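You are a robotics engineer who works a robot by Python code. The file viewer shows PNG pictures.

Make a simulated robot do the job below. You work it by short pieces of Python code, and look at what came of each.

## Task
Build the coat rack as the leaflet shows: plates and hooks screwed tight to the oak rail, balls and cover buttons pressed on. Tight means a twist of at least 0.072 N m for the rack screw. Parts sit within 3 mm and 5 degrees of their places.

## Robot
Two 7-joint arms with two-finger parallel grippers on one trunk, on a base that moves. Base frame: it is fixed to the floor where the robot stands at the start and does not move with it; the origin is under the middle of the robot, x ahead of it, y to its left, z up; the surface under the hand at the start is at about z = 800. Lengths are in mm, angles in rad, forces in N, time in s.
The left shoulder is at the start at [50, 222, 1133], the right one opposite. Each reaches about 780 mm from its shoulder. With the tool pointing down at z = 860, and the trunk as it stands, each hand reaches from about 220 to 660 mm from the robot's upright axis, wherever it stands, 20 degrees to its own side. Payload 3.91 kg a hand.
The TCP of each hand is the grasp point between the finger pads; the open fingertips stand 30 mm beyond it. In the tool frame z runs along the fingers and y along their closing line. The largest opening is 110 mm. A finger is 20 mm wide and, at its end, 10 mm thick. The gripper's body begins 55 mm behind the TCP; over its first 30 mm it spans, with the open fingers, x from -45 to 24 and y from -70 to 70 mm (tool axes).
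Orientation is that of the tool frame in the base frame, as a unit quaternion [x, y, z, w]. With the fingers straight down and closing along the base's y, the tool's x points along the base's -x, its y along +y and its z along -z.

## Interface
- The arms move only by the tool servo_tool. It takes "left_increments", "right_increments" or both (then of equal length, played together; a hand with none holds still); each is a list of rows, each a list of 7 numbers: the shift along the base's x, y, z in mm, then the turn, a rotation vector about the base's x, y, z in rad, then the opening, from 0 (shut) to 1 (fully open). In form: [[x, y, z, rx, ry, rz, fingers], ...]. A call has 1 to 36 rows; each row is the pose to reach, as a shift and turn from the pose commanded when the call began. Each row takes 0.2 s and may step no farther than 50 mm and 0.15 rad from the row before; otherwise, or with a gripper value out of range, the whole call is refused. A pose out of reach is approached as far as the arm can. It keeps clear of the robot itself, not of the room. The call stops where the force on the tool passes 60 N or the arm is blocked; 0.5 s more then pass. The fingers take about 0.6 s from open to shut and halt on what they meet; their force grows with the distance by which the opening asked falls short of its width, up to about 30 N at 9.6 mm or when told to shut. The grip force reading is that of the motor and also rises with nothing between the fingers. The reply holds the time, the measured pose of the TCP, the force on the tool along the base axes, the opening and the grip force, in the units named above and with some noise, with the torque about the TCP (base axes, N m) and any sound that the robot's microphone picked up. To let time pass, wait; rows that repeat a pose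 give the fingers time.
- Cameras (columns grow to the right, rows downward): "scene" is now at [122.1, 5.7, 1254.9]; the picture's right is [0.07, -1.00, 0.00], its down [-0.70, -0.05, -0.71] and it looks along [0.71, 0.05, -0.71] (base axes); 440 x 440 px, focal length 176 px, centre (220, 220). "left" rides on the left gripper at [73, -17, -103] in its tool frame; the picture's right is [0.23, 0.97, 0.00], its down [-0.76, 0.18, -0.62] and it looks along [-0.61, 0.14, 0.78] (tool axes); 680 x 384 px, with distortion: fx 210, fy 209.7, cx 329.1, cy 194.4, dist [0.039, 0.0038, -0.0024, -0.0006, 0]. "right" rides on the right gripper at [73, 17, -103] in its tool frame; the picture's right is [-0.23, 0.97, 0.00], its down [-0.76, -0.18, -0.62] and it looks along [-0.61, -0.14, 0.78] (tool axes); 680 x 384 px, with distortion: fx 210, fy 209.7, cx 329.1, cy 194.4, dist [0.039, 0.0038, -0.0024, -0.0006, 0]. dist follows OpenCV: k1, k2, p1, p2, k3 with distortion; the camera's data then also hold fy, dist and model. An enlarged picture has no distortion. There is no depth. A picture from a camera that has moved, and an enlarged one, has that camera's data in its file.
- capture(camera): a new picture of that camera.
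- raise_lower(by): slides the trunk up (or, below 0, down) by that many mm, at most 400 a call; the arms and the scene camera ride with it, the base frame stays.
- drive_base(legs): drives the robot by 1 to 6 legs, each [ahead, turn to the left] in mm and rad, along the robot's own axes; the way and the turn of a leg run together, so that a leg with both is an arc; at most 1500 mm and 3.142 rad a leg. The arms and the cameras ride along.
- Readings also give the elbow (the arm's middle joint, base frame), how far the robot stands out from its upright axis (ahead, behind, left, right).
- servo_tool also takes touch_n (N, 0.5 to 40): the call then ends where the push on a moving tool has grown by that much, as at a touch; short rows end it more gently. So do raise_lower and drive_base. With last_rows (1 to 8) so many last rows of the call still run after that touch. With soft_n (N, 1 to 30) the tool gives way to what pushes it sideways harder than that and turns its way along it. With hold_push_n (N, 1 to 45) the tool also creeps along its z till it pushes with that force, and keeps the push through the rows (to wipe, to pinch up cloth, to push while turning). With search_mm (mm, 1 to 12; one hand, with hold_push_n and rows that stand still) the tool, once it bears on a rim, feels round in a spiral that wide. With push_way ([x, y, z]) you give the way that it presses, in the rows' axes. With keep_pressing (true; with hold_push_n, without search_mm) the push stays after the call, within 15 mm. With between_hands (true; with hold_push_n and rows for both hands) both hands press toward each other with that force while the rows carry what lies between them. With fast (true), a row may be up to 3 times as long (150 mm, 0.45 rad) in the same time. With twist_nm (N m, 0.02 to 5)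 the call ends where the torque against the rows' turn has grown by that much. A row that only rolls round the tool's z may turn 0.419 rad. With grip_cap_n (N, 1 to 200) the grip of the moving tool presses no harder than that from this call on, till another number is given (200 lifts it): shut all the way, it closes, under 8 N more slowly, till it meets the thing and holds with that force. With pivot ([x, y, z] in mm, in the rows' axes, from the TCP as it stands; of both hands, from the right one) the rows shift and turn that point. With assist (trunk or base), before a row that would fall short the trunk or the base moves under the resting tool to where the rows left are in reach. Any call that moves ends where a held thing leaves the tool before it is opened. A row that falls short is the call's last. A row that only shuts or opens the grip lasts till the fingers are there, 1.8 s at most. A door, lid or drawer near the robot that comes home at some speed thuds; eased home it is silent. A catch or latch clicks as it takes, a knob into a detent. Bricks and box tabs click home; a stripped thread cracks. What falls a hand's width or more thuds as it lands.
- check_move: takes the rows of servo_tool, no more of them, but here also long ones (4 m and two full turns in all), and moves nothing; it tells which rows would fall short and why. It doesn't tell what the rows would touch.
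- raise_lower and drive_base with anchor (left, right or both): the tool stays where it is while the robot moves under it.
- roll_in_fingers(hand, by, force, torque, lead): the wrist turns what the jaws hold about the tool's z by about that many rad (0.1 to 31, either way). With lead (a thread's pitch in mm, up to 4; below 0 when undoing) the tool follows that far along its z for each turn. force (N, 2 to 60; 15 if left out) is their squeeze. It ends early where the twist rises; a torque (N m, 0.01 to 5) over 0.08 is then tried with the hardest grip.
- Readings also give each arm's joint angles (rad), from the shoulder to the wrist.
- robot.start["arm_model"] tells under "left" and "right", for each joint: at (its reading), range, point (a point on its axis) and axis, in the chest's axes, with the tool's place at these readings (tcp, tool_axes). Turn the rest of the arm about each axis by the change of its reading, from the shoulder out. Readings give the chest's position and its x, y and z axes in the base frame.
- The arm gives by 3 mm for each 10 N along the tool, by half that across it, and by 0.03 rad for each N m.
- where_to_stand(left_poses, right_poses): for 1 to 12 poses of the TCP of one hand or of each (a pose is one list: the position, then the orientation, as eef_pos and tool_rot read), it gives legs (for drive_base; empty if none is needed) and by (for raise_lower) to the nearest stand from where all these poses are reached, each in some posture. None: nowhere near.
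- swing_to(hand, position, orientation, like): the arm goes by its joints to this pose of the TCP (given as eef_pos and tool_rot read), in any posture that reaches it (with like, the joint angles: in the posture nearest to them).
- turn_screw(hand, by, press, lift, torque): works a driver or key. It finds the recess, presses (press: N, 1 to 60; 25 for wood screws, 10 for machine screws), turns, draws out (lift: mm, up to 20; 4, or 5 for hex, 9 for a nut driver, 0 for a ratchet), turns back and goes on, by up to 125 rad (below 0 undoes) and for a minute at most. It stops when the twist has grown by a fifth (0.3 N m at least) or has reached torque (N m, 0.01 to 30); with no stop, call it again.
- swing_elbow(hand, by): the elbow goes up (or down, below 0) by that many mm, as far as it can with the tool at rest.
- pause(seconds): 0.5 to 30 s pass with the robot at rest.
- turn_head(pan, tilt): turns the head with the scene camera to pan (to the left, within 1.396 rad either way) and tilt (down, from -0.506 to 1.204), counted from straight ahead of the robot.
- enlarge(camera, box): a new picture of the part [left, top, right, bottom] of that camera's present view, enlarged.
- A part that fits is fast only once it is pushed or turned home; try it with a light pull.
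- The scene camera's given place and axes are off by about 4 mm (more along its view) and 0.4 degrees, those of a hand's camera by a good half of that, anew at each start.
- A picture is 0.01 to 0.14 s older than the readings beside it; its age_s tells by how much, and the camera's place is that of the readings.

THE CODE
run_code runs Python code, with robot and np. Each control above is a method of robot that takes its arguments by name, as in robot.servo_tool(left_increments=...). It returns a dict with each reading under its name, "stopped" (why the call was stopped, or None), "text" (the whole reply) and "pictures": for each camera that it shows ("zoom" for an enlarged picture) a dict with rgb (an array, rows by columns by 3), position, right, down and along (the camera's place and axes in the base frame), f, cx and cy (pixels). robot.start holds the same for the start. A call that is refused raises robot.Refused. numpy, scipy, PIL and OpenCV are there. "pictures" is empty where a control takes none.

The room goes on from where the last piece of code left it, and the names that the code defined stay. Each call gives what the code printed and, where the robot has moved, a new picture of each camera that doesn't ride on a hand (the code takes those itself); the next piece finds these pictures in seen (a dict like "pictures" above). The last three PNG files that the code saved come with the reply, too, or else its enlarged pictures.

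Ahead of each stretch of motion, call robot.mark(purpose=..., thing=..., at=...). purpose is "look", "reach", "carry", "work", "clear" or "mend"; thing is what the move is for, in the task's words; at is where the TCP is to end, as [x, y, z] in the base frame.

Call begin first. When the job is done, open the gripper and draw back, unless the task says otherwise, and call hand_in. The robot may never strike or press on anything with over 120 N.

Request:
begin()

```text
The code runs in /workdir/runs/start0.
clock: 0.0
left_eef_pos: [446.9, 128.1, 1109.7]
left_tool_rot: [0.001, 1.0, 0.0, 0.0]
left_wrist_force: [0.3, 1.1, -0.5]
left_wrist_torque: [0.02, -0.01, -0.02]
left_gripper_width: 109.7
left_gripper_force: 0.1
left_joint angles: [1.899, 0.557, -1.475, 1.578, -1.281, 1.833, -2.068]
left_elbow: [298.2, 365.0, 1219.1]
right_eef_pos: [369.6, -161.2, 1052.7]
right_tool_rot: [0.001, 1.0, 0.0, 0.0]
right_wrist_force: [0.2, -0.2, 0.4]
right_wrist_torque: [-0.02, -0.01, 0.04]
right_gripper_width: 109.8
right_gripper_force: 0.1
right_joint angles: [1.628, 0.777, -1.246, 2.025, -1.367, 1.878, -1.854]
right_elbow: [275.7, -415.8, 1150.7]
trunk travel left (down, up): [-375.0, 107.0]
robot x, y, heading: [-0.9, 1.4, 0.001]
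stands out: [494.0, 293.0, 427.0, 484.0]
chest position: [0.0, -0.4, 1133.6]
chest axes: [[1.0, 0.0, 0.0], [0.0, 1.0, 0.0], [0.0, 0.0, 1.0]]
head pan, tilt: [0.07, 0.784]
at 0 s; pictures: scene
```

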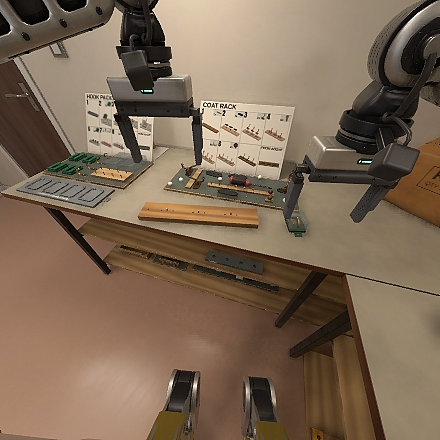

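```python
from PIL import Image
import os
def save(p,name):
    Image.fromarray(np.asarray(p['rgb']).astype(np.uint8)).save(name)
r=robot.enlarge(camera="scene",box=[195,92,300,185])
print(r['text'])
print({k:(v if k!='rgb' else v.shape) for k,v in r['pictures']['zoom'].items()})
save(r['pictures']['zoom'],'a.png')
r=robot.enlarge(camera="scene",box=[160,150,300,230])
save(r['pictures']['zoom'],'b.png')
r=robot.enlarge(camera="scene",box=[10,80,170,230])
save(r['pictures']['zoom'],'c.png')
print(robot.start.keys())
print(robot.start['arm_model'])
```

```text
4.19 times; it has an f, cx and cy of its own
{'position': array([ 122.1,    5.7, 1254.9]), 'right': array([ 0.0691, -0.9976,  0.    ]), 'down': array([-0.7039, -0.0488, -0.7086]), 'along': array([ 0.7069,  0.049 , -0.7056]), 'f': 735.3, 'cx': 104.8, 'cy': 561.5, 'age_s': 0.033, 'rgb': (440, 440, 3)}
dict_keys(['stopped', 'text', 'clock', 'left_eef_pos', 'left_tool_rot', 'left_wrist_force', 'left_wrist_torque', 'left_gripper_width', 'left_gripper_force', 'left_joint angles', 'left_elbow', 'right_eef_pos', 'right_tool_rot', 'right_wrist_force', 'right_wrist_torque', 'right_gripper_width', 'right_gripper_force', 'right_joint angles', 'right_elbow', 'trunk travel left (down, up)', 'robot x, y, heading', 'stands out', 'chest position', 'chest axes', 'head pan, tilt', 'pictures', 'arm_model'])
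{'left': {'at': [1.89979, 0.55763, -1.4748, 1.5783, -1.2816, 1.83207, -2.06856], 'range': [[-1.15192, 2.96706], [-0.40143, 2.56563], [-2.56563, 2.56563], [0.03491, 2.51327], [-2.86234, 2.86234], [-2.00713, 2.00713], [-3.00197, 3.00197]], 'point': [[50.0, 157.8, 0.0], [50.0, 222.2, 0.0], [121.7, 269.5, 24.5], [298.3, 362.8, 86.8], [357.0, 295.1, 116.2], [447.4, 128.9, 166.9], [447.4, 128.9, 111.9]], 'axis': [[0.0, -1.0, 0.0], [-0.3231, 0.0, 0.9464], [-0.8031, -0.5291, -0.2741], [0.3696, -0.0813, -0.9256], [-0.4615, 0.8486, -0.2588], [0.8784, 0.4779, 0.0006], [-0.0007, 0.0002, 1.0]], 'slides': [False, False, False, False, False, False, False], 'tcp': [447.5, 128.9, -23.1], 'tool_axes': [[-1.0, -0.0006, -0.0007], [-0.0006, 1.0, -0.0002], [0.0007, -0.0002, -1.0]]}, 'right': {'at': [1.62787, 0.77667, -1.24617, 2.02371, -1.36607, 1.87745, -1.85337], 'range': [[-1.15192, 2.96706], [-0.40143, 2.56563], [-2.56563, 2.56563], [0.03491, 2.51327], [-2.86234, 2.86234], [-2.00713, 2.00713], [-3.00197, 3.00197]], 'point': [[50.0, -157.8, 0.0], [50.0, -222.2, 0.0], [113.6, -284.8, 3.6], [274.8, -417.3, 19.2], [318.0, -339.7, 51.0], [370.5, -160.6, 110.3], [370.5, -160.6, 55.3]], 'axis': [[0.0, -1.0, 0.0], [0.0571, 0.0, -0.9984], [0.712, -0.701, 0.0407], [-0.2774, -0.2275, 0.9334], [0.2684, 0.9145, 0.3027], [-0.9596, 0.2812, 0.0012], [-0.0009, 0.0011, -1.0]], 'slides': [False, False, False, False, False, False, False], 'tcp': [370.4, -160.4, -79.7], 'tool_axes': [[-1.0, 0.0026, 0.0009], [0.0026, 1.0, 0.0011], [-0.0009, 0.0011, -1.0]]}}
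at 0 s; pictures: a.png, b.png, c.png
```

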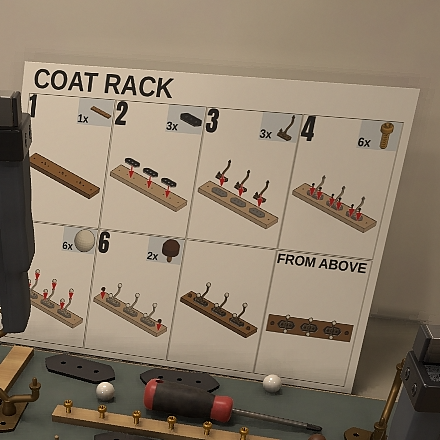

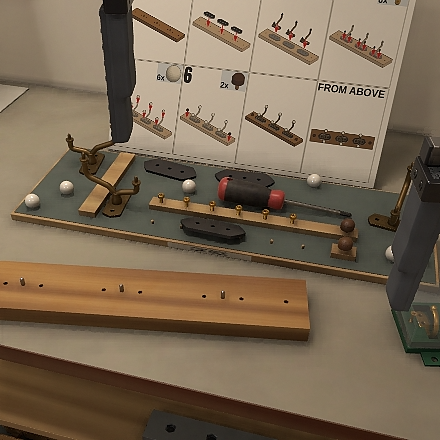

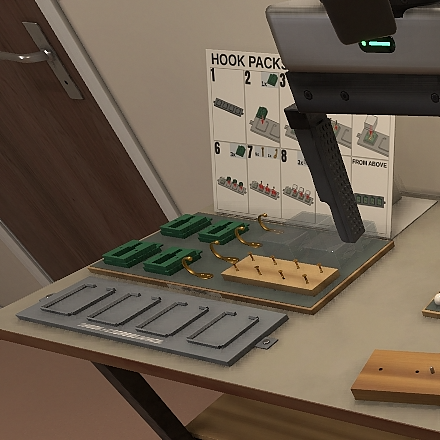

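```python
def zoom(cam,box,name=None,scale=2):
    r=robot.enlarge(camera=cam,box=[int(b) for b in box])
    p=r['pictures']['zoom']
    if name:
        im=Image.fromarray(np.asarray(p['rgb']).astype(np.uint8))
        if scale!=1: im=im.resize((int(im.width*scale),int(im.height*scale)),Image.LANCZOS)
        im.save(name)
    return p
zoom('scene',[198,104,248,154],'a.png')
zoom('scene',[242,106,292,156],'b.png')
zoom('scene',[235,136,285,186],'c.png')
```

```text
at 0 s; pictures: a.png, b.png, c.png
```

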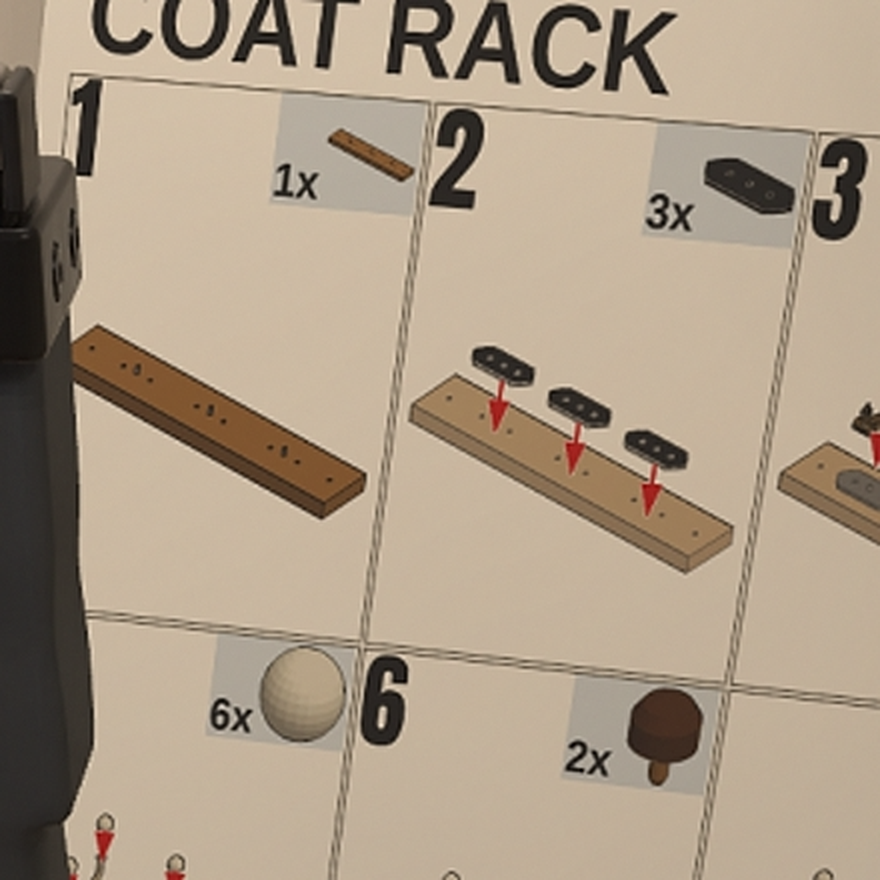

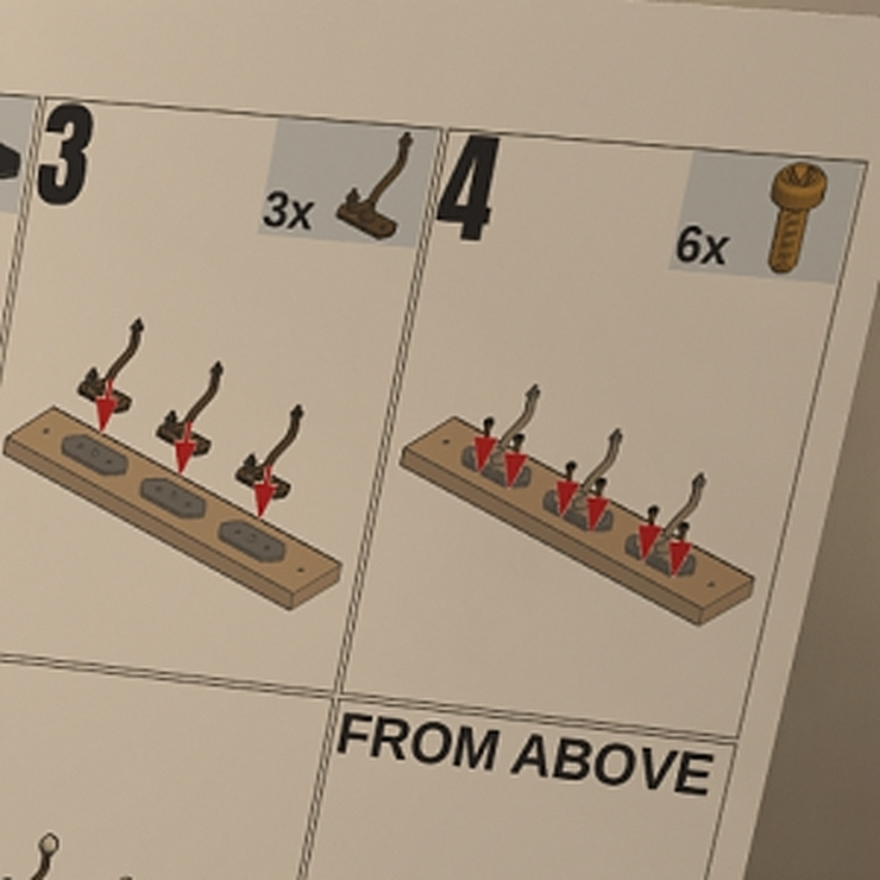

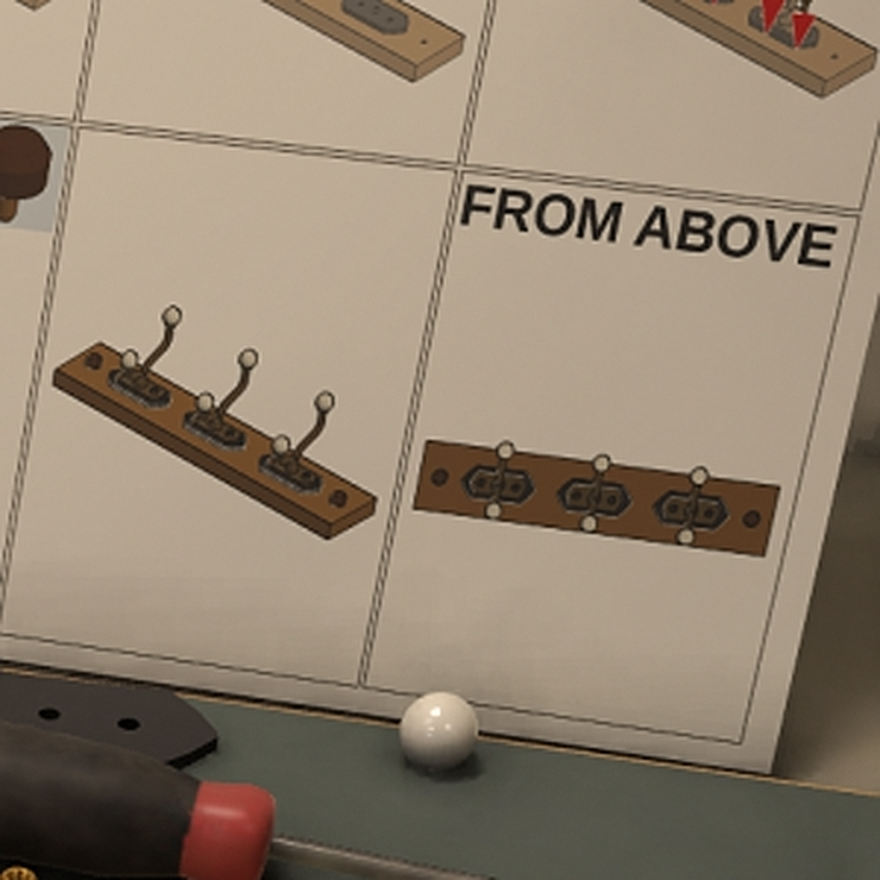

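```python
zoom('scene',[198,134,248,184],'a.png')
for c in ['left','right']:
    r=robot.capture(camera=c)
    p=r['pictures'][c]
    print({k:(v if k!='rgb' else v.shape) for k,v in p.items()})
    im=Image.fromarray(p['rgb']);im=im.resize((im.width*2,im.height*2),Image.LANCZOS);im.save(c+'.png')
```

```text
{'position': array([ 374.6,  111.7, 1213.1]), 'right': array([-2.276e-01,  9.737e-01, -3.000e-04]), 'down': array([0.7609, 0.178 , 0.6239]), 'along': array([ 0.6077,  0.1417, -0.7814]), 'f': 210.0, 'cx': 329.1, 'cy': 194.4, 'fy': 209.7, 'dist': array([ 0.039 ,  0.0038, -0.0024, -0.0006,  0.    ]), 'model': 'radial', 'age_s': 0.045, 'rgb': (384, 680, 3)}
{'position': array([ 297.8, -142.8, 1155.1]), 'right': array([0.23  , 0.9732, 0.002 ]), 'down': array([ 0.7609, -0.1812,  0.6231]), 'along': array([ 0.6067, -0.1418, -0.7822]), 'f': 210.0, 'cx': 329.1, 'cy': 194.4, 'fy': 209.7, 'dist': array([ 0.039 ,  0.0038, -0.0024, -0.0006,  0.    ]), 'model': 'radial', 'age_s': 0.054, 'rgb': (384, 680, 3)}
at 0 s; pictures: a.png, left.png, right.png
```

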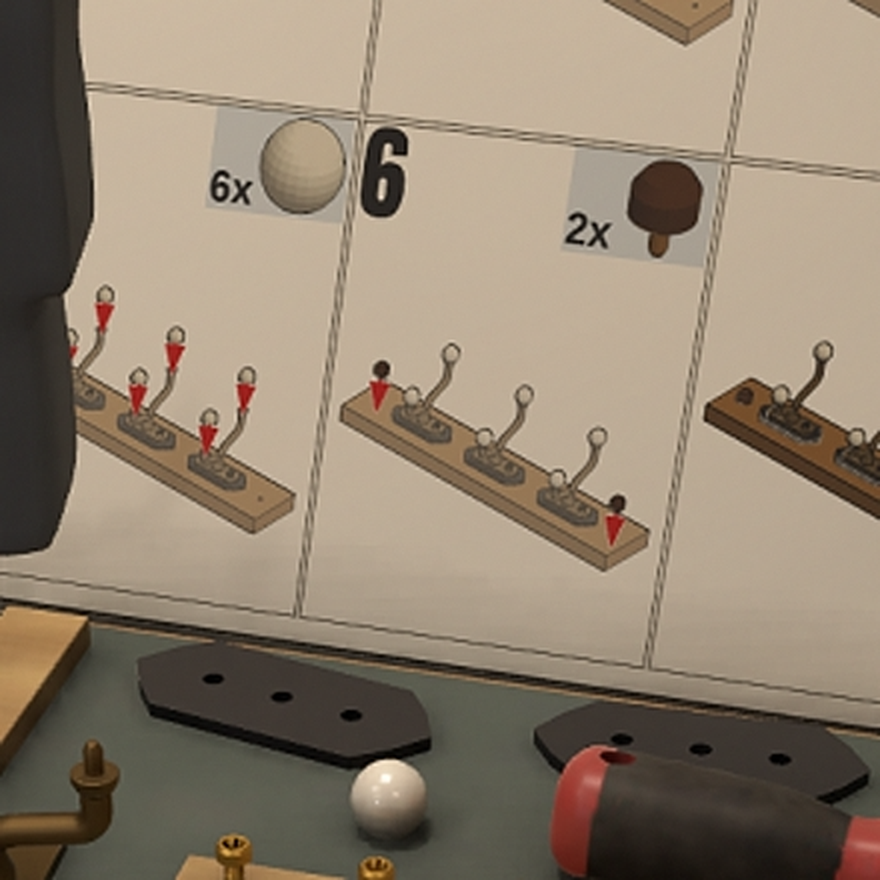

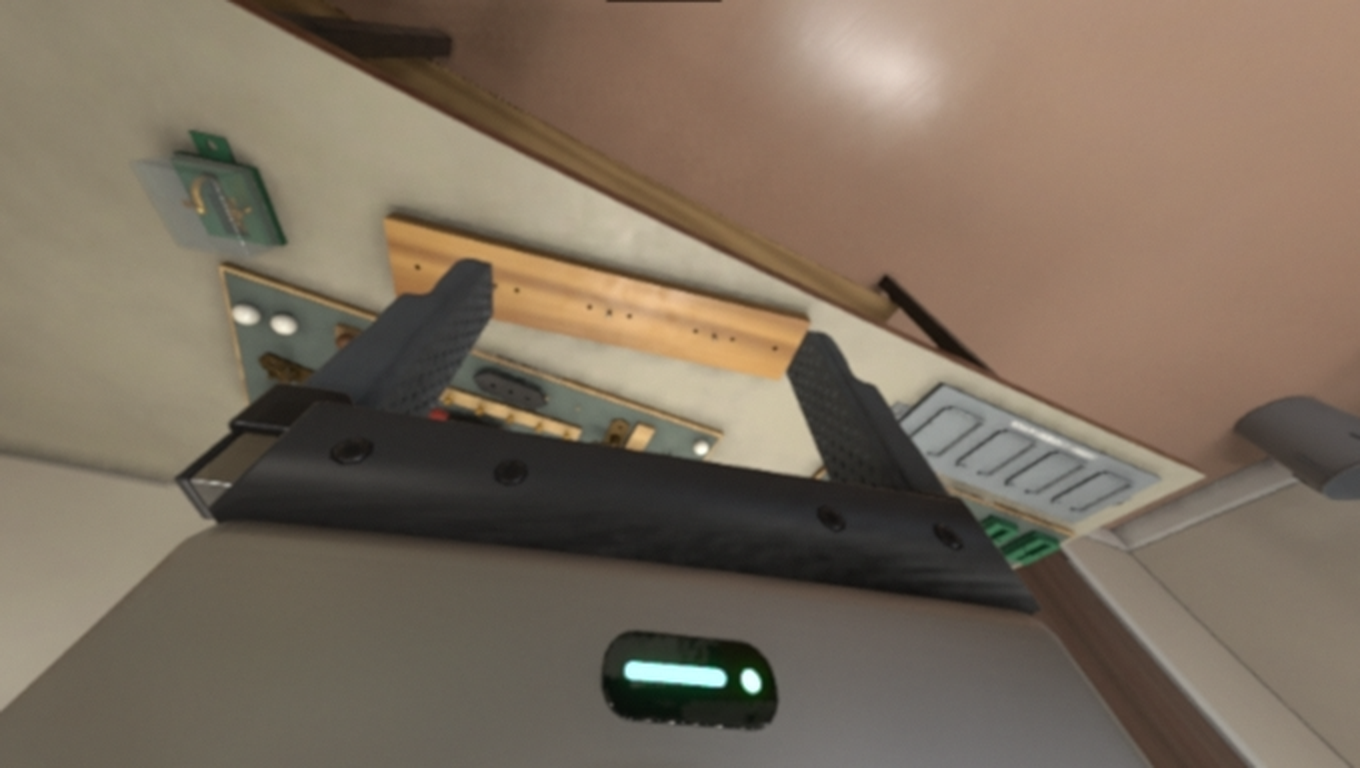

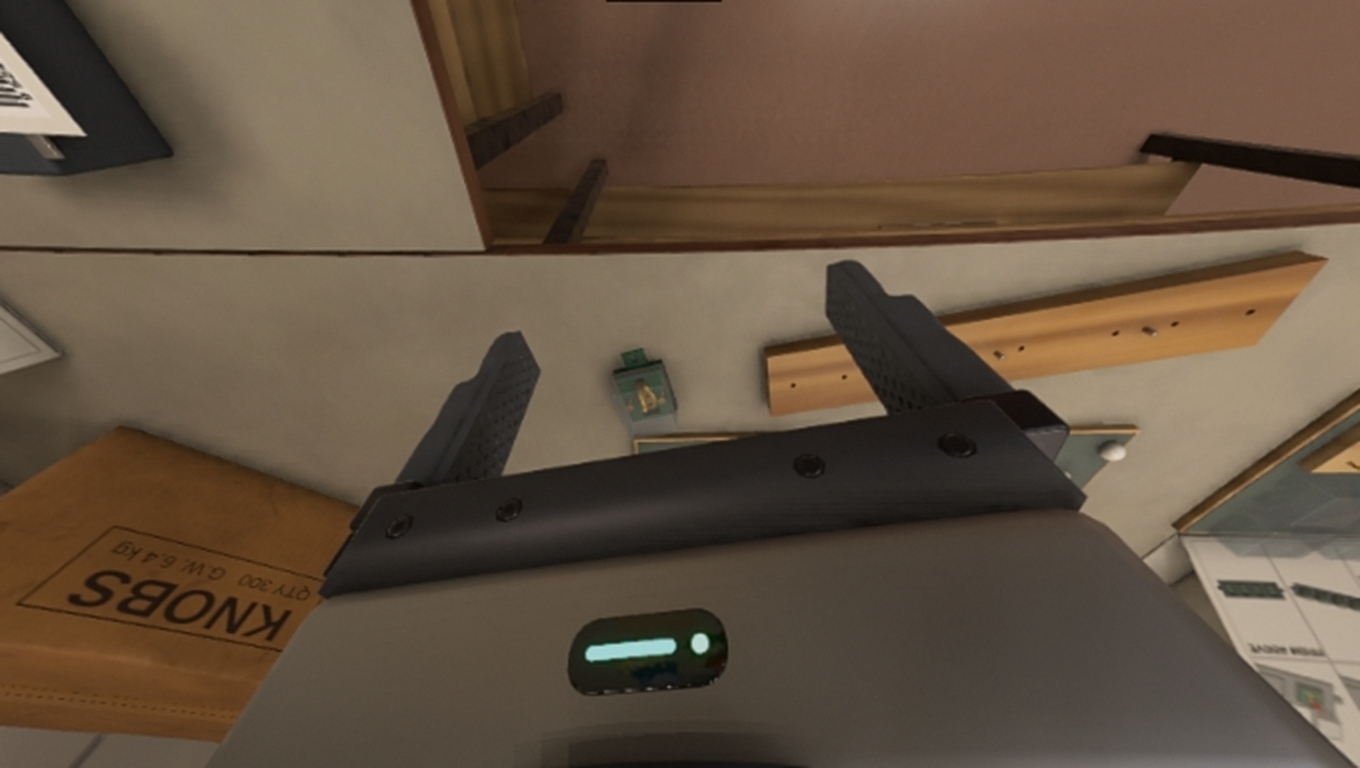

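```python
import cv2
Z={}
Z['t1']=zoom('scene',[160,155,215,210],'a.png')
Z['t2']=zoom('scene',[205,160,260,215],'b.png')
Z['t3']=zoom('scene',[250,160,305,215],'c.png')
for k in Z: print(k,Z[k]['f'],Z[k]['cx'],Z[k]['cy'])
```

```text
t1 1403.7 480.0 520.0
t2 1403.7 120.0 480.0
t3 1403.7 -240.0 480.0
at 0 s; pictures: a.png, b.png, c.png
```

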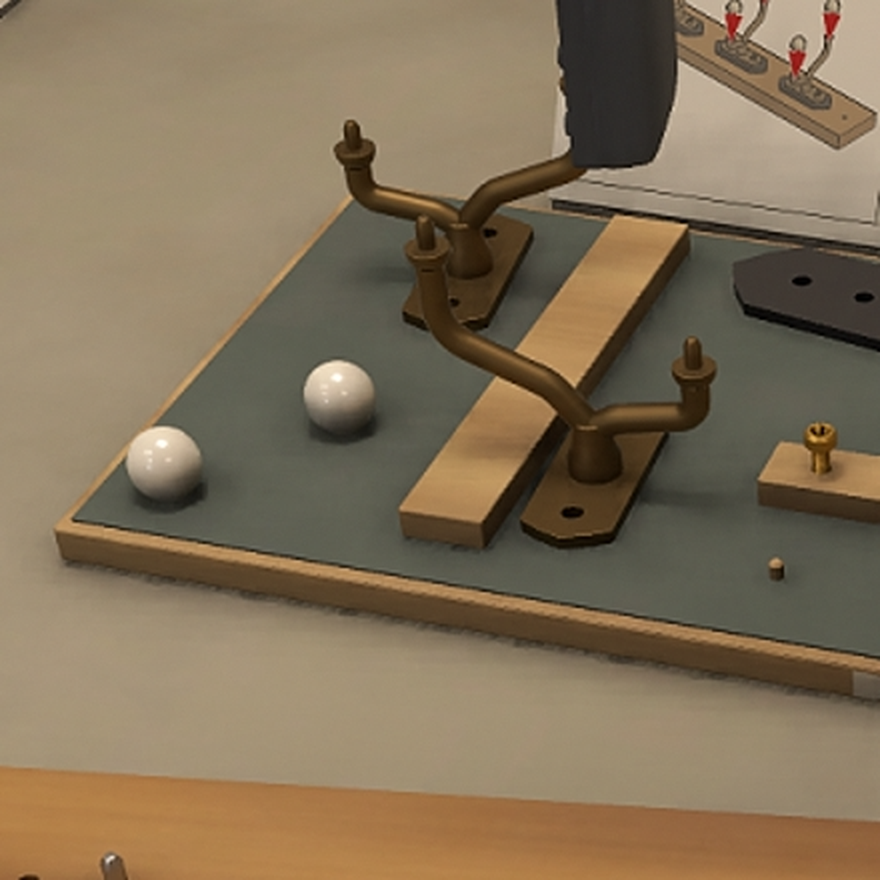

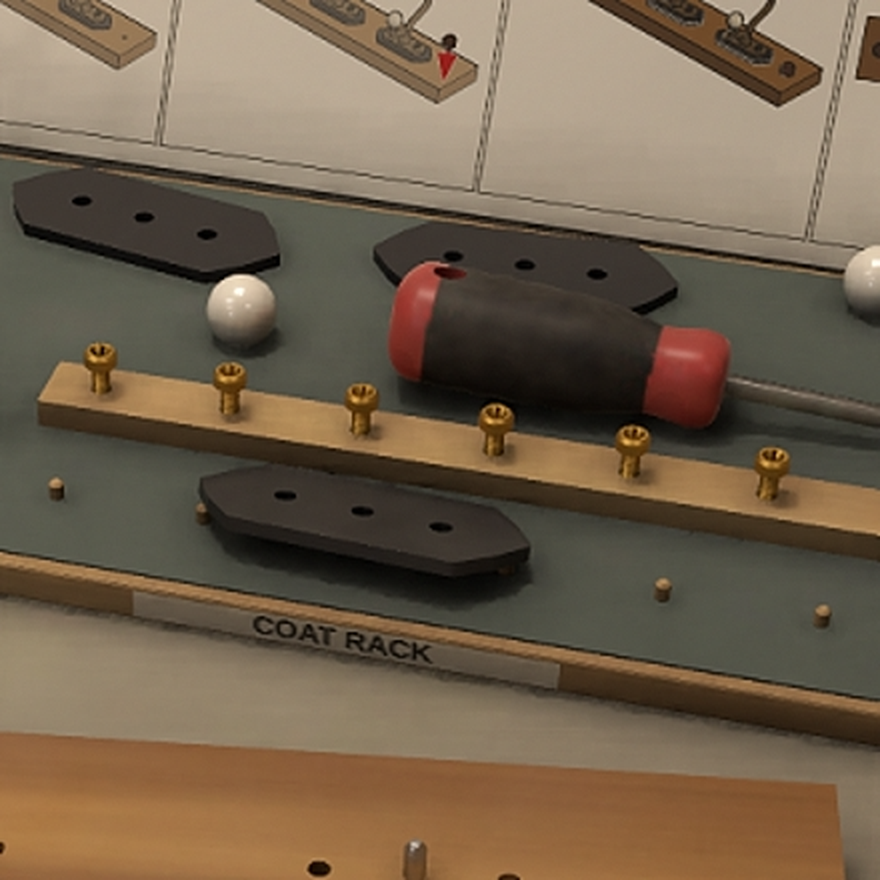

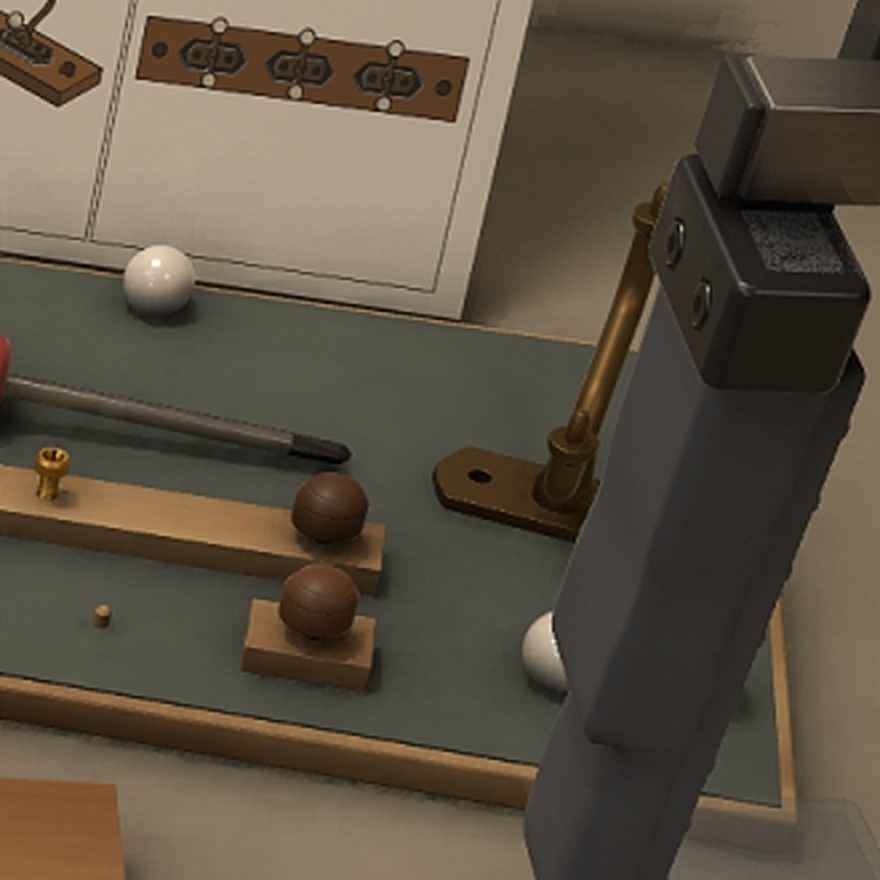

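```python
Z['r1']=zoom('scene',[135,180,200,245],'a.png')
Z['r2']=zoom('scene',[198,180,263,245],'b.png')
Z['L1']=zoom('left',[100,90,260,250],'c.png',scale=1.5)
for k in ['r1','r2','L1']: print(k,{kk:(v if kk!='rgb' else v.shape) for kk,v in Z[k].items()})
```

```text
r1 {'position': array([ 122.1,    5.7, 1254.9]), 'right': array([ 0.0691, -0.9976,  0.    ]), 'down': array([-0.7039, -0.0488, -0.7086]), 'along': array([ 0.7069,  0.049 , -0.7056]), 'f': 1187.8, 'cx': 575.4, 'cy': 270.8, 'age_s': 0.033, 'rgb': (440, 440, 3)}
r2 {'position': array([ 122.1,    5.7, 1254.9]), 'right': array([ 0.0691, -0.9976,  0.    ]), 'down': array([-0.7039, -0.0488, -0.7086]), 'along': array([ 0.7069,  0.049 , -0.7056]), 'f': 1187.8, 'cx': 148.9, 'cy': 270.8, 'age_s': 0.033, 'rgb': (440, 440, 3)}
L1 {'position': array([ 374.6,  111.7, 1213.1]), 'right': array([-2.276e-01,  9.737e-01, -3.000e-04]), 'down': array([0.7609, 0.178 , 0.6239]), 'along': array([ 0.6077,  0.1417, -0.7814]), 'f': 511.3, 'cx': 688.2, 'cy': 249.8, 'age_s': 0.045, 'rgb': (385, 680, 3)}
at 0 s; pictures: a.png, b.png, c.png
```

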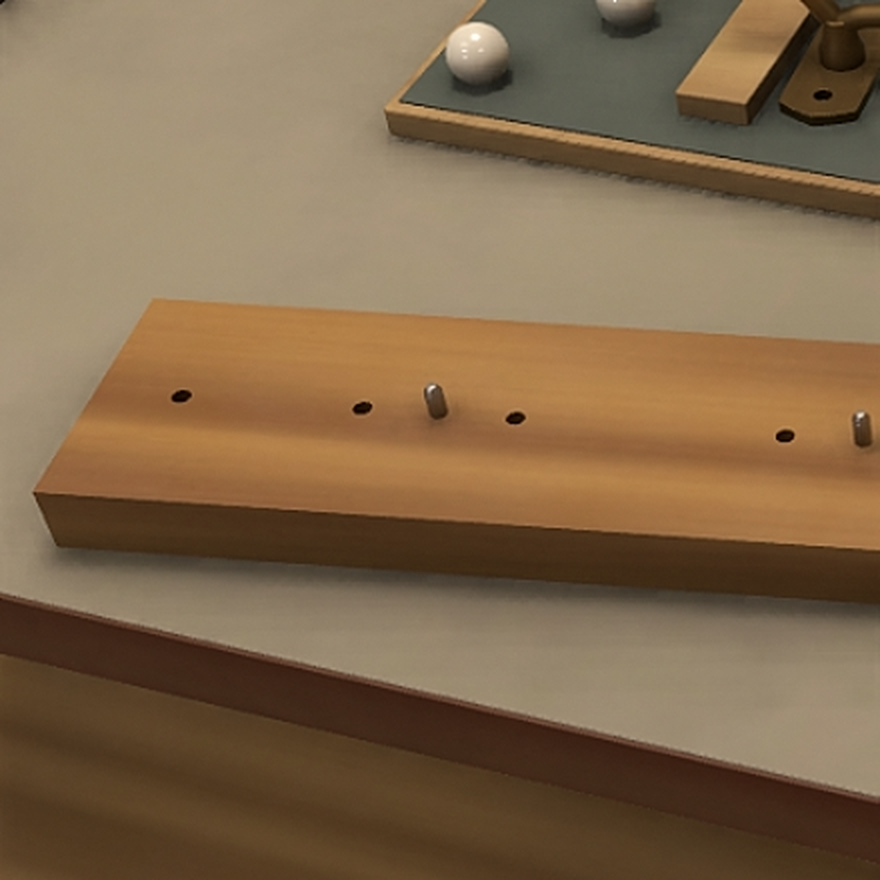

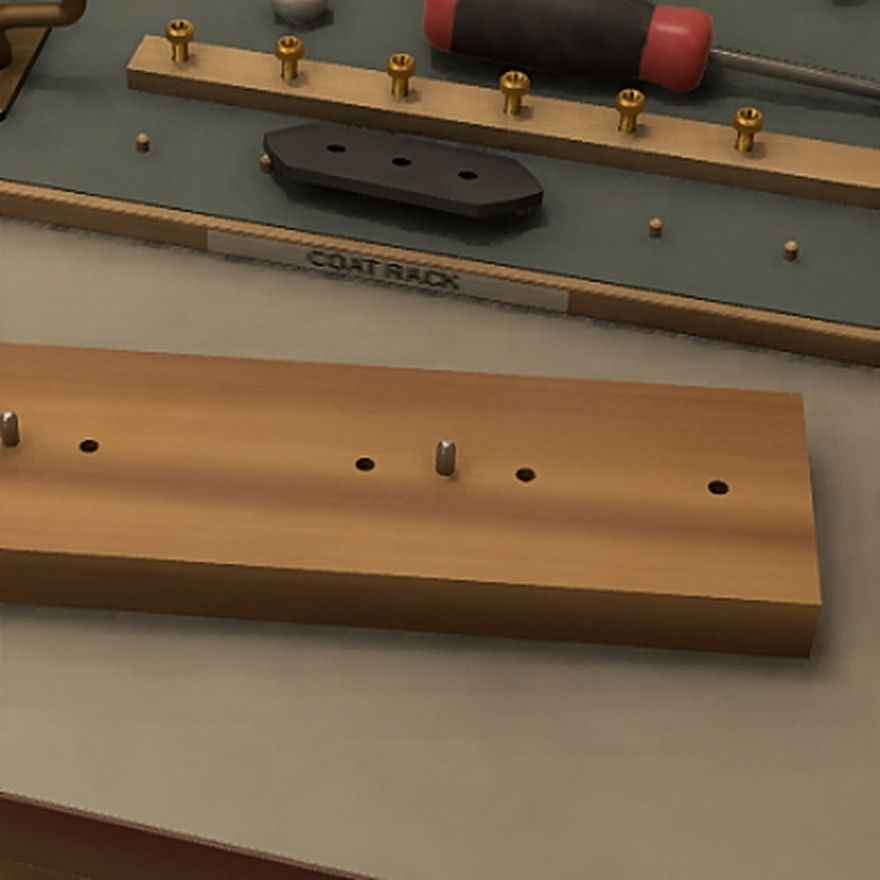

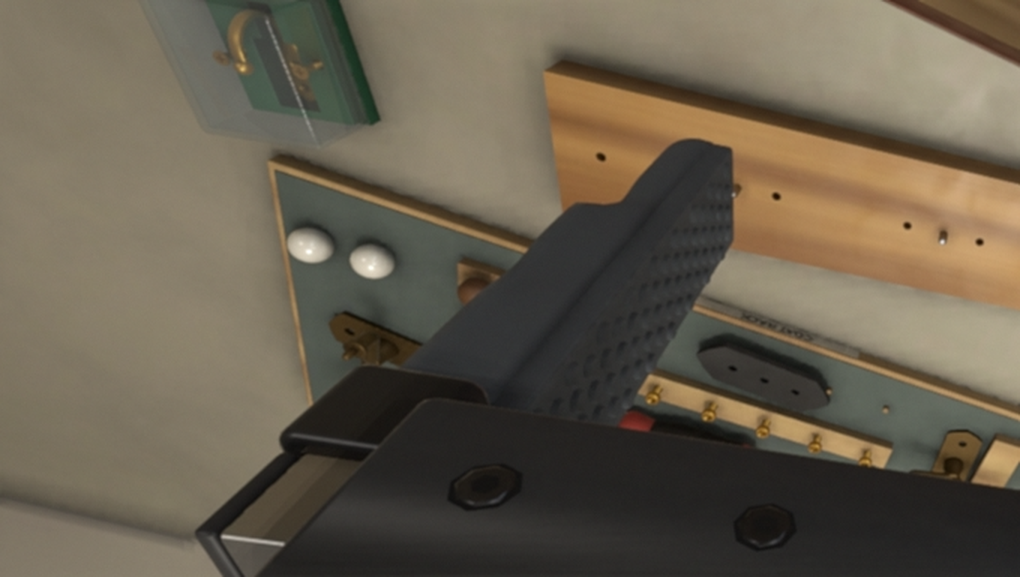

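```python
from scipy.spatial.transform import Rotation as R
from scipy import optimize, ndimage
def ray(p,u,v):
    if 'dist' in p and p.get('dist') is not None:
        K=np.array([[p['f'],0,p['cx']],[0,p.get('fy',p['f']),p['cy']],[0,0,1]])
        x,y=cv2.undistortPoints(np.array([[[u,v]]],float),K,np.array(p['dist'],float))[0,0]
    else:
        x=(u-p['cx'])/p['f'];y=(v-p['cy'])/p.get('fy',p['f'])
    d=np.array(p['along'])+x*np.array(p['right'])+y*np.array(p['down'])
    return np.array(p['position'],float),d/np.linalg.norm(d)
def onz(p,u,v,z,s=1):
    # s: display scale of the saved picture
    o,d=ray(p,u/s,v/s)
    return o+d*(z-o[2])/d[2]
def proj(p,X,s=1):
    X=np.array(X,float)-p['position']
    M=np.array([p['right'],p['down'],p['along']]).T
    c=np.linalg.solve(M,X)
    x,y=c[0]/c[2],c[1]/c[2]
    if 'dist' in p and p.get('dist') is not None:
        k1,k2,p1,p2,k3=p['dist'];r2=x*x+y*y;rad=1+k1*r2+k2*r2*r2+k3*r2**3
        x,y=x*rad+2*p1*x*y+p2*(r2+2*x*x),y*rad+p1*(r2+2*y*y)+2*p2*x*y
    return np.array([p['f']*x+p['cx'],p.get('fy',p['f'])*y+p['cy']])*s
def tri(rays):
    A=np.zeros((3,3));b=np.zeros(3)
    for o,d in rays:
        P=np.eye(3)-np.outer(d,d);A+=P;b+=P@o
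    X=np.linalg.solve(A,b)
    return X,[round(float(np.linalg.norm((np.eye(3)-np.outer(d,d))@(X-o))),2) for o,d in rays]
np.set_printoptions(precision=2,suppress=True,linewidth=160)
Z['L2']=zoom('left',[185,95,415,200],'a.png',scale=2)
Z['R1']=zoom('right',[375,140,535,215],'b.png',scale=2)
Z['R2']=zoom('right',[510,115,670,200],'c.png',scale=2)
for k in ['L2','R1','R2']: print(k,Z[k]['f'],Z[k]['cx'],Z[k]['cy'],Z[k]['rgb'].shape)
```

```text
L2 629.7 423.7 331.1 (385, 680, 3)
R1 933.2 -203.1 266.7 (385, 680, 3)
R2 980.1 -791.0 356.4 (385, 680, 3)
at 0 s; pictures: a.png, b.png, c.png
```

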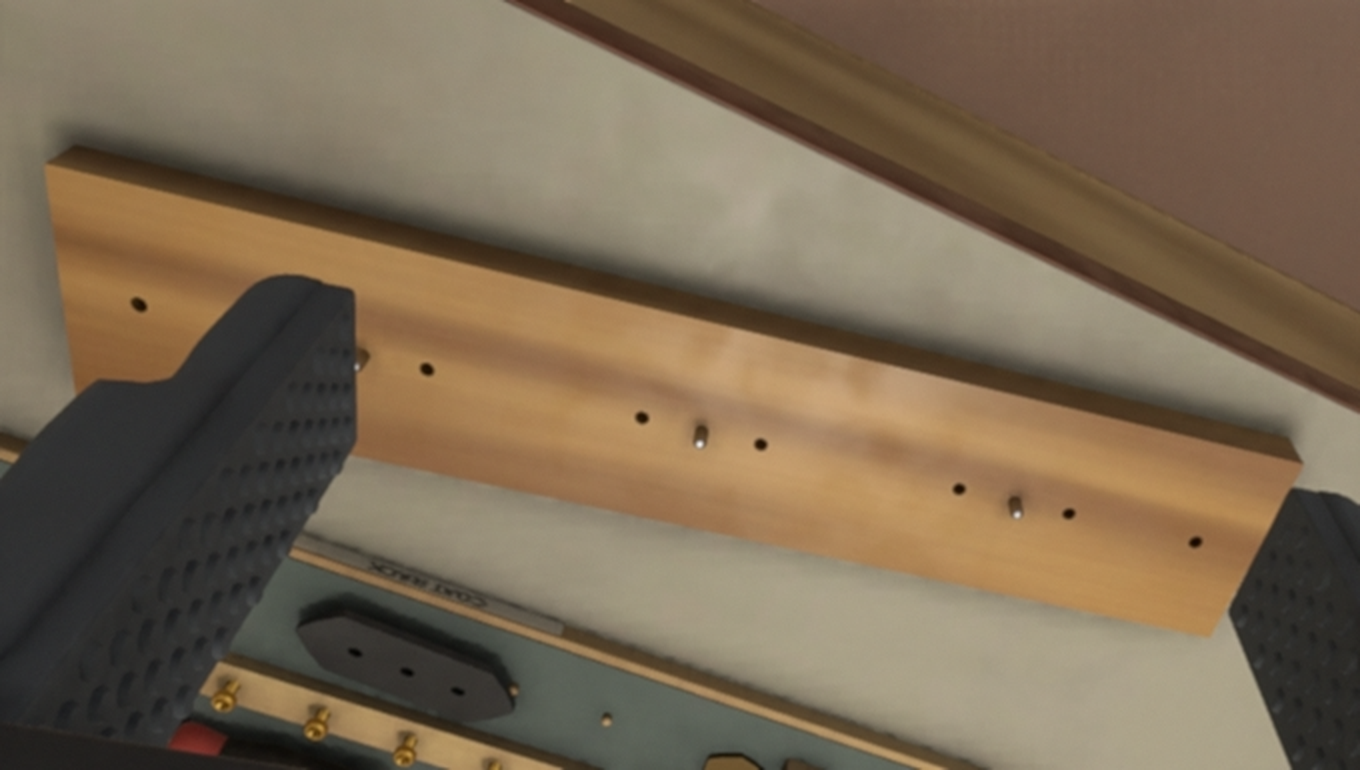

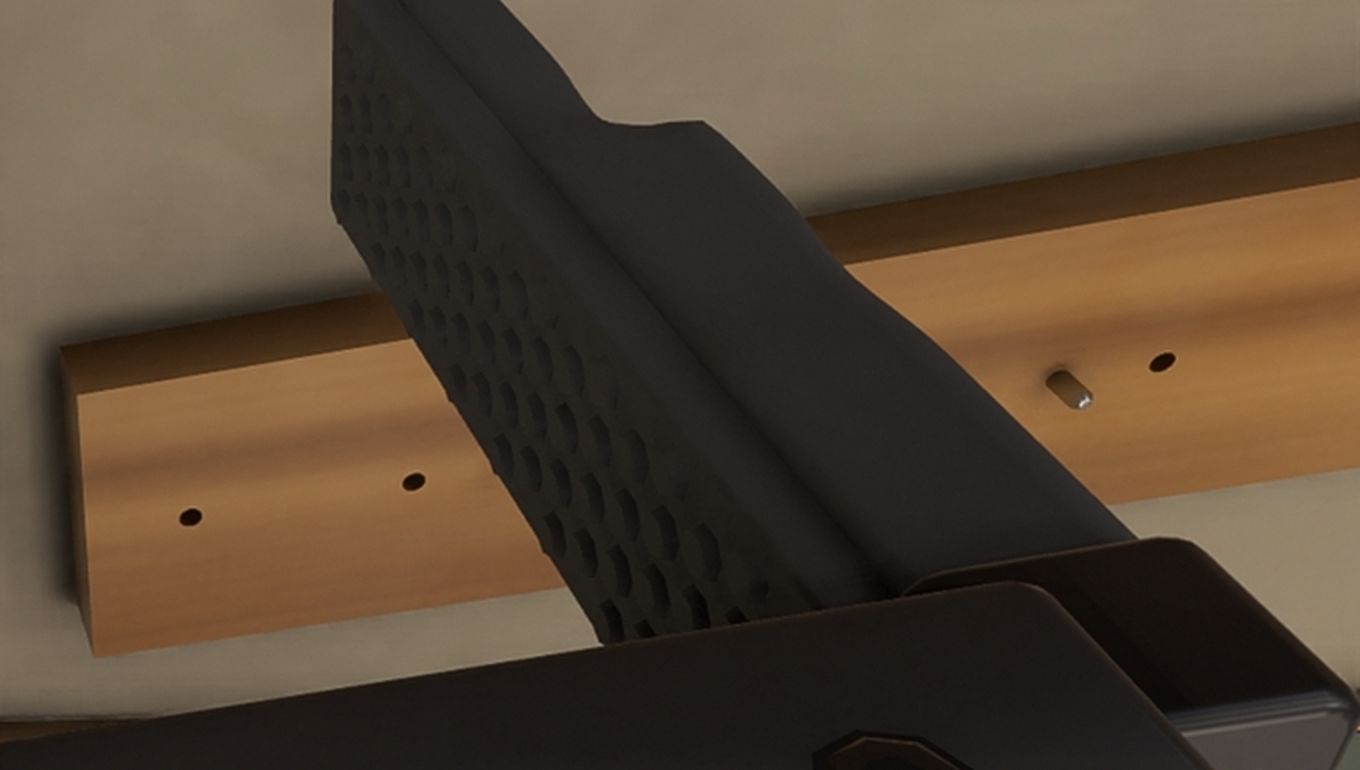

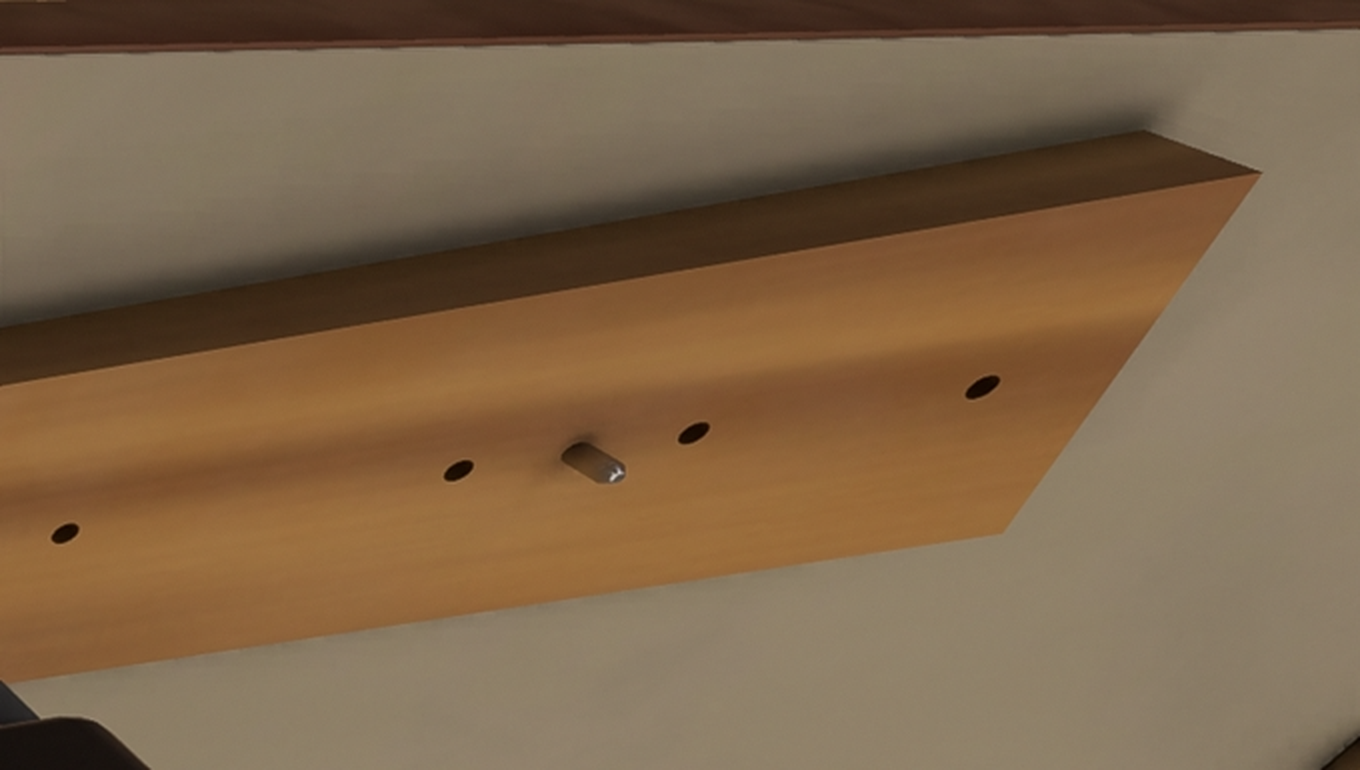

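```python
def blob(p,u,v,s=2,rad=9,dark=True):
    g=cv2.cvtColor(np.asarray(p['rgb']).astype(np.uint8),cv2.COLOR_RGB2GRAY).astype(float)
    u/=s;v/=s
    x0,y0=int(round(u))-rad,int(round(v))-rad
    x0=max(x0,0);y0=max(y0,0)
    w=g[y0:y0+2*rad+1,x0:x0+2*rad+1]
    if not dark: w=255-w
    bg=np.median(w);mn=w.min()
    m=w<(bg+mn)/2
    lab,n=ndimage.label(m)
    yy,xx=np.mgrid[:w.shape[0],:w.shape[1]]
    best=min(range(1,n+1),key=lambda i:((xx[lab==i]+x0+.5-u)**2+(yy[lab==i]+y0+.5-v)**2).min())
    mm=ndimage.binary_dilation(lab==best,iterations=2)
    wt=np.clip((bg-w)/(bg-mn)-0.15,0,0.7)*mm
    return np.array([(wt*xx).sum()/wt.sum()+x0+.5,(wt*yy).sum()/wt.sum()+y0+.5])
obs={'E0':[('r1',181,396),('L2',1195,542),('R2',982,387)],
'A1':[('r1',362,408),('L2',1069,513),('R2',693,433)],
'A2':[('r1',515,418),('L2',959,489),('R2',458,470)],
'B1':[('r1',785,436),('L2',761,444),('R2',65,533)],
'B2':[('r2',88,446),('L2',642,417)],
'C1':[('r2',365,464),('L2',427,369)],
'C2':[('r2',525,475),('R1',413,482)],
'E1':[('r2',718,488),('L2',139,304),('R1',190,517)]}
O0={}
for k,l in obs.items():
    O0[k]=[(n,blob(Z[n],u,v)) for n,u,v in l]
    rs=[ray(Z[n],*uv) for n,uv in O0[k]]
    print(k,*tri(rs),[onz(Z[n],*uv,818)[:2] for n,uv in O0[k]])
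```

```text
E0 [595.99 301.46 818.72] [5.59, 4.62, 1.09] [array([598.21, 308.53]), array([596.5 , 296.83]), array([596.04, 300.63])]
A1 [593.93 250.25 819.83] [4.99, 4.1, 1.11] [array([596.82, 256.87]), array([595.47, 246.69]), array([594.74, 250.67])]
A2 [592.31 207.57 820.63] [4.45, 3.72, 1.11] [array([595.61, 213.6 ]), array([594.62, 204.55]), array([593.64, 208.75])]
B1 [589.58 133.85 821.91] [3.31, 3.05, 1.04] [array([593.53, 138.37]), array([593.13, 131.27]), array([591.79, 135.99])]
B2 [587.05  91.73 824.76] [2.53, 2.53] [array([592.47,  95.13]), array([592.25,  89.13])]
C1 [587.23  18.52 822.41] [1.72, 1.72] [array([590.45,  20.02]), array([590.77,  15.89])]
C2 [581.55 -22.64 825.22] [0.02, 0.02] [array([589.25, -23.12]), array([587.78, -20.  ])]
E1 [582.88 -72.35 824.17] [1.54, 2.47, 2.08] [array([587.85, -74.42]), array([588.95, -76.46]), array([586.47, -69.53])]
at 0 s; pictures: none, as the robot has not moved
```

```python
S0=robot.start['pictures']['scene']
im=Image.fromarray(S0['rgb']).resize((1320,1320),Image.LANCZOS);im.save('a.png')
print('edge',onz(S0,0,195,800),onz(S0,345,273,800),onz(S0,385,438,800))
zt=810
for n,k,u,v,z in [('tray FL','t1',56,527,810),('tray BL','t1',352,200,810),('tray FR','t3',795,810,810),
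 ('ball1','t1',164,463,820),('ball2','t1',339,397,820),('ball3','t2',241,310,820),('ball4','t3',159,281,820),('ball5','t3',562,650,820),
 ('hook1 base','t1',596,468,814),('hook1 hole','t1',572,512,814),('hook2 hole a','t1',454,302,814),('hook2 hole b','t1',489,232,814),('hook3 hole','t3',480,476,814),
 ('pl1 a','t2',82,201,814),('pl1 c','t2',144,217,814),('pl1 b','t2',207,235,814),
 ('pl2 a','t2',453,256,814),('pl2 c','t2',525,264,814),('pl2 b','t2',597,274,814),
 ('pl3 a','t2',286,495,820),('pl3 c','t2',362,511,820),('pl3 b','t2',441,527,820),
 ('s1','t2',100,352,830),('s6','t2',772,457,830),('drv butt','t2',395,320,827),('drv neck','t2',728,385,822),('drv tip','t3',350,457,814),
 ('btn1','t3',330,505,832),('btn2','t3',319,600,832),('leaflet BR','t3',463,318,800),('leaflet BL','t1',553,208,800)]:
    print(n,onz(Z[k],u,v,z,2))
```

```text
edge [664.19 988.61 800.  ] [ 390.98 -328.84  800.  ] [  92.7  -266.68  800.  ]
tray FL [750.14 298.5  810.  ]
tray BL [935.63 257.77 810.  ]
tray FR [ 639.06 -261.78  810.  ]
ball1 [768.26 271.23 820.  ]
ball2 [804.77 230.51 820.  ]
ball3 [820.7   53.84 820.  ]
ball4 [ 848.98 -129.65  820.  ]
ball5 [ 683.8  -213.28  820.  ]
hook1 base [783.07 153.62 814.  ]
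hook1 hole [761.29 156.73 814.  ]
hook2 hole a [868.77 210.84 814.  ]
hook2 hole b [911.25 208.21 814.  ]
hook3 hole [ 765.86 -208.71  814.  ]
pl1 a [888.33 107.2  814.  ]
pl1 c [880.24  87.43 814.  ]
pl1 b [871.15  67.56 814.  ]
pl2 a [864.29  -6.37 814.  ]
pl2 c [861.27 -27.73 814.  ]
pl2 b [857.16 -48.9  814.  ]
pl3 a [731.77  35.82 820.  ]
pl3 c [726.04  15.58 820.  ]
pl3 b [720.44  -5.17 820.  ]
s1 [780.76  89.83 830.  ]
s6 [743.41 -90.72 830.  ]
drv butt [807.28   9.67 827.  ]
drv neck [788.74 -82.67 822.  ]
drv tip [ 772.39 -175.03  814.  ]
btn1 [ 724.08 -159.61  832.  ]
btn2 [ 684.03 -151.61  832.  ]
leaflet BR [ 867.84 -224.39  800.  ]
leaflet BL [953.23 196.7  800.  ]
at 0 s; pictures: a.png
```

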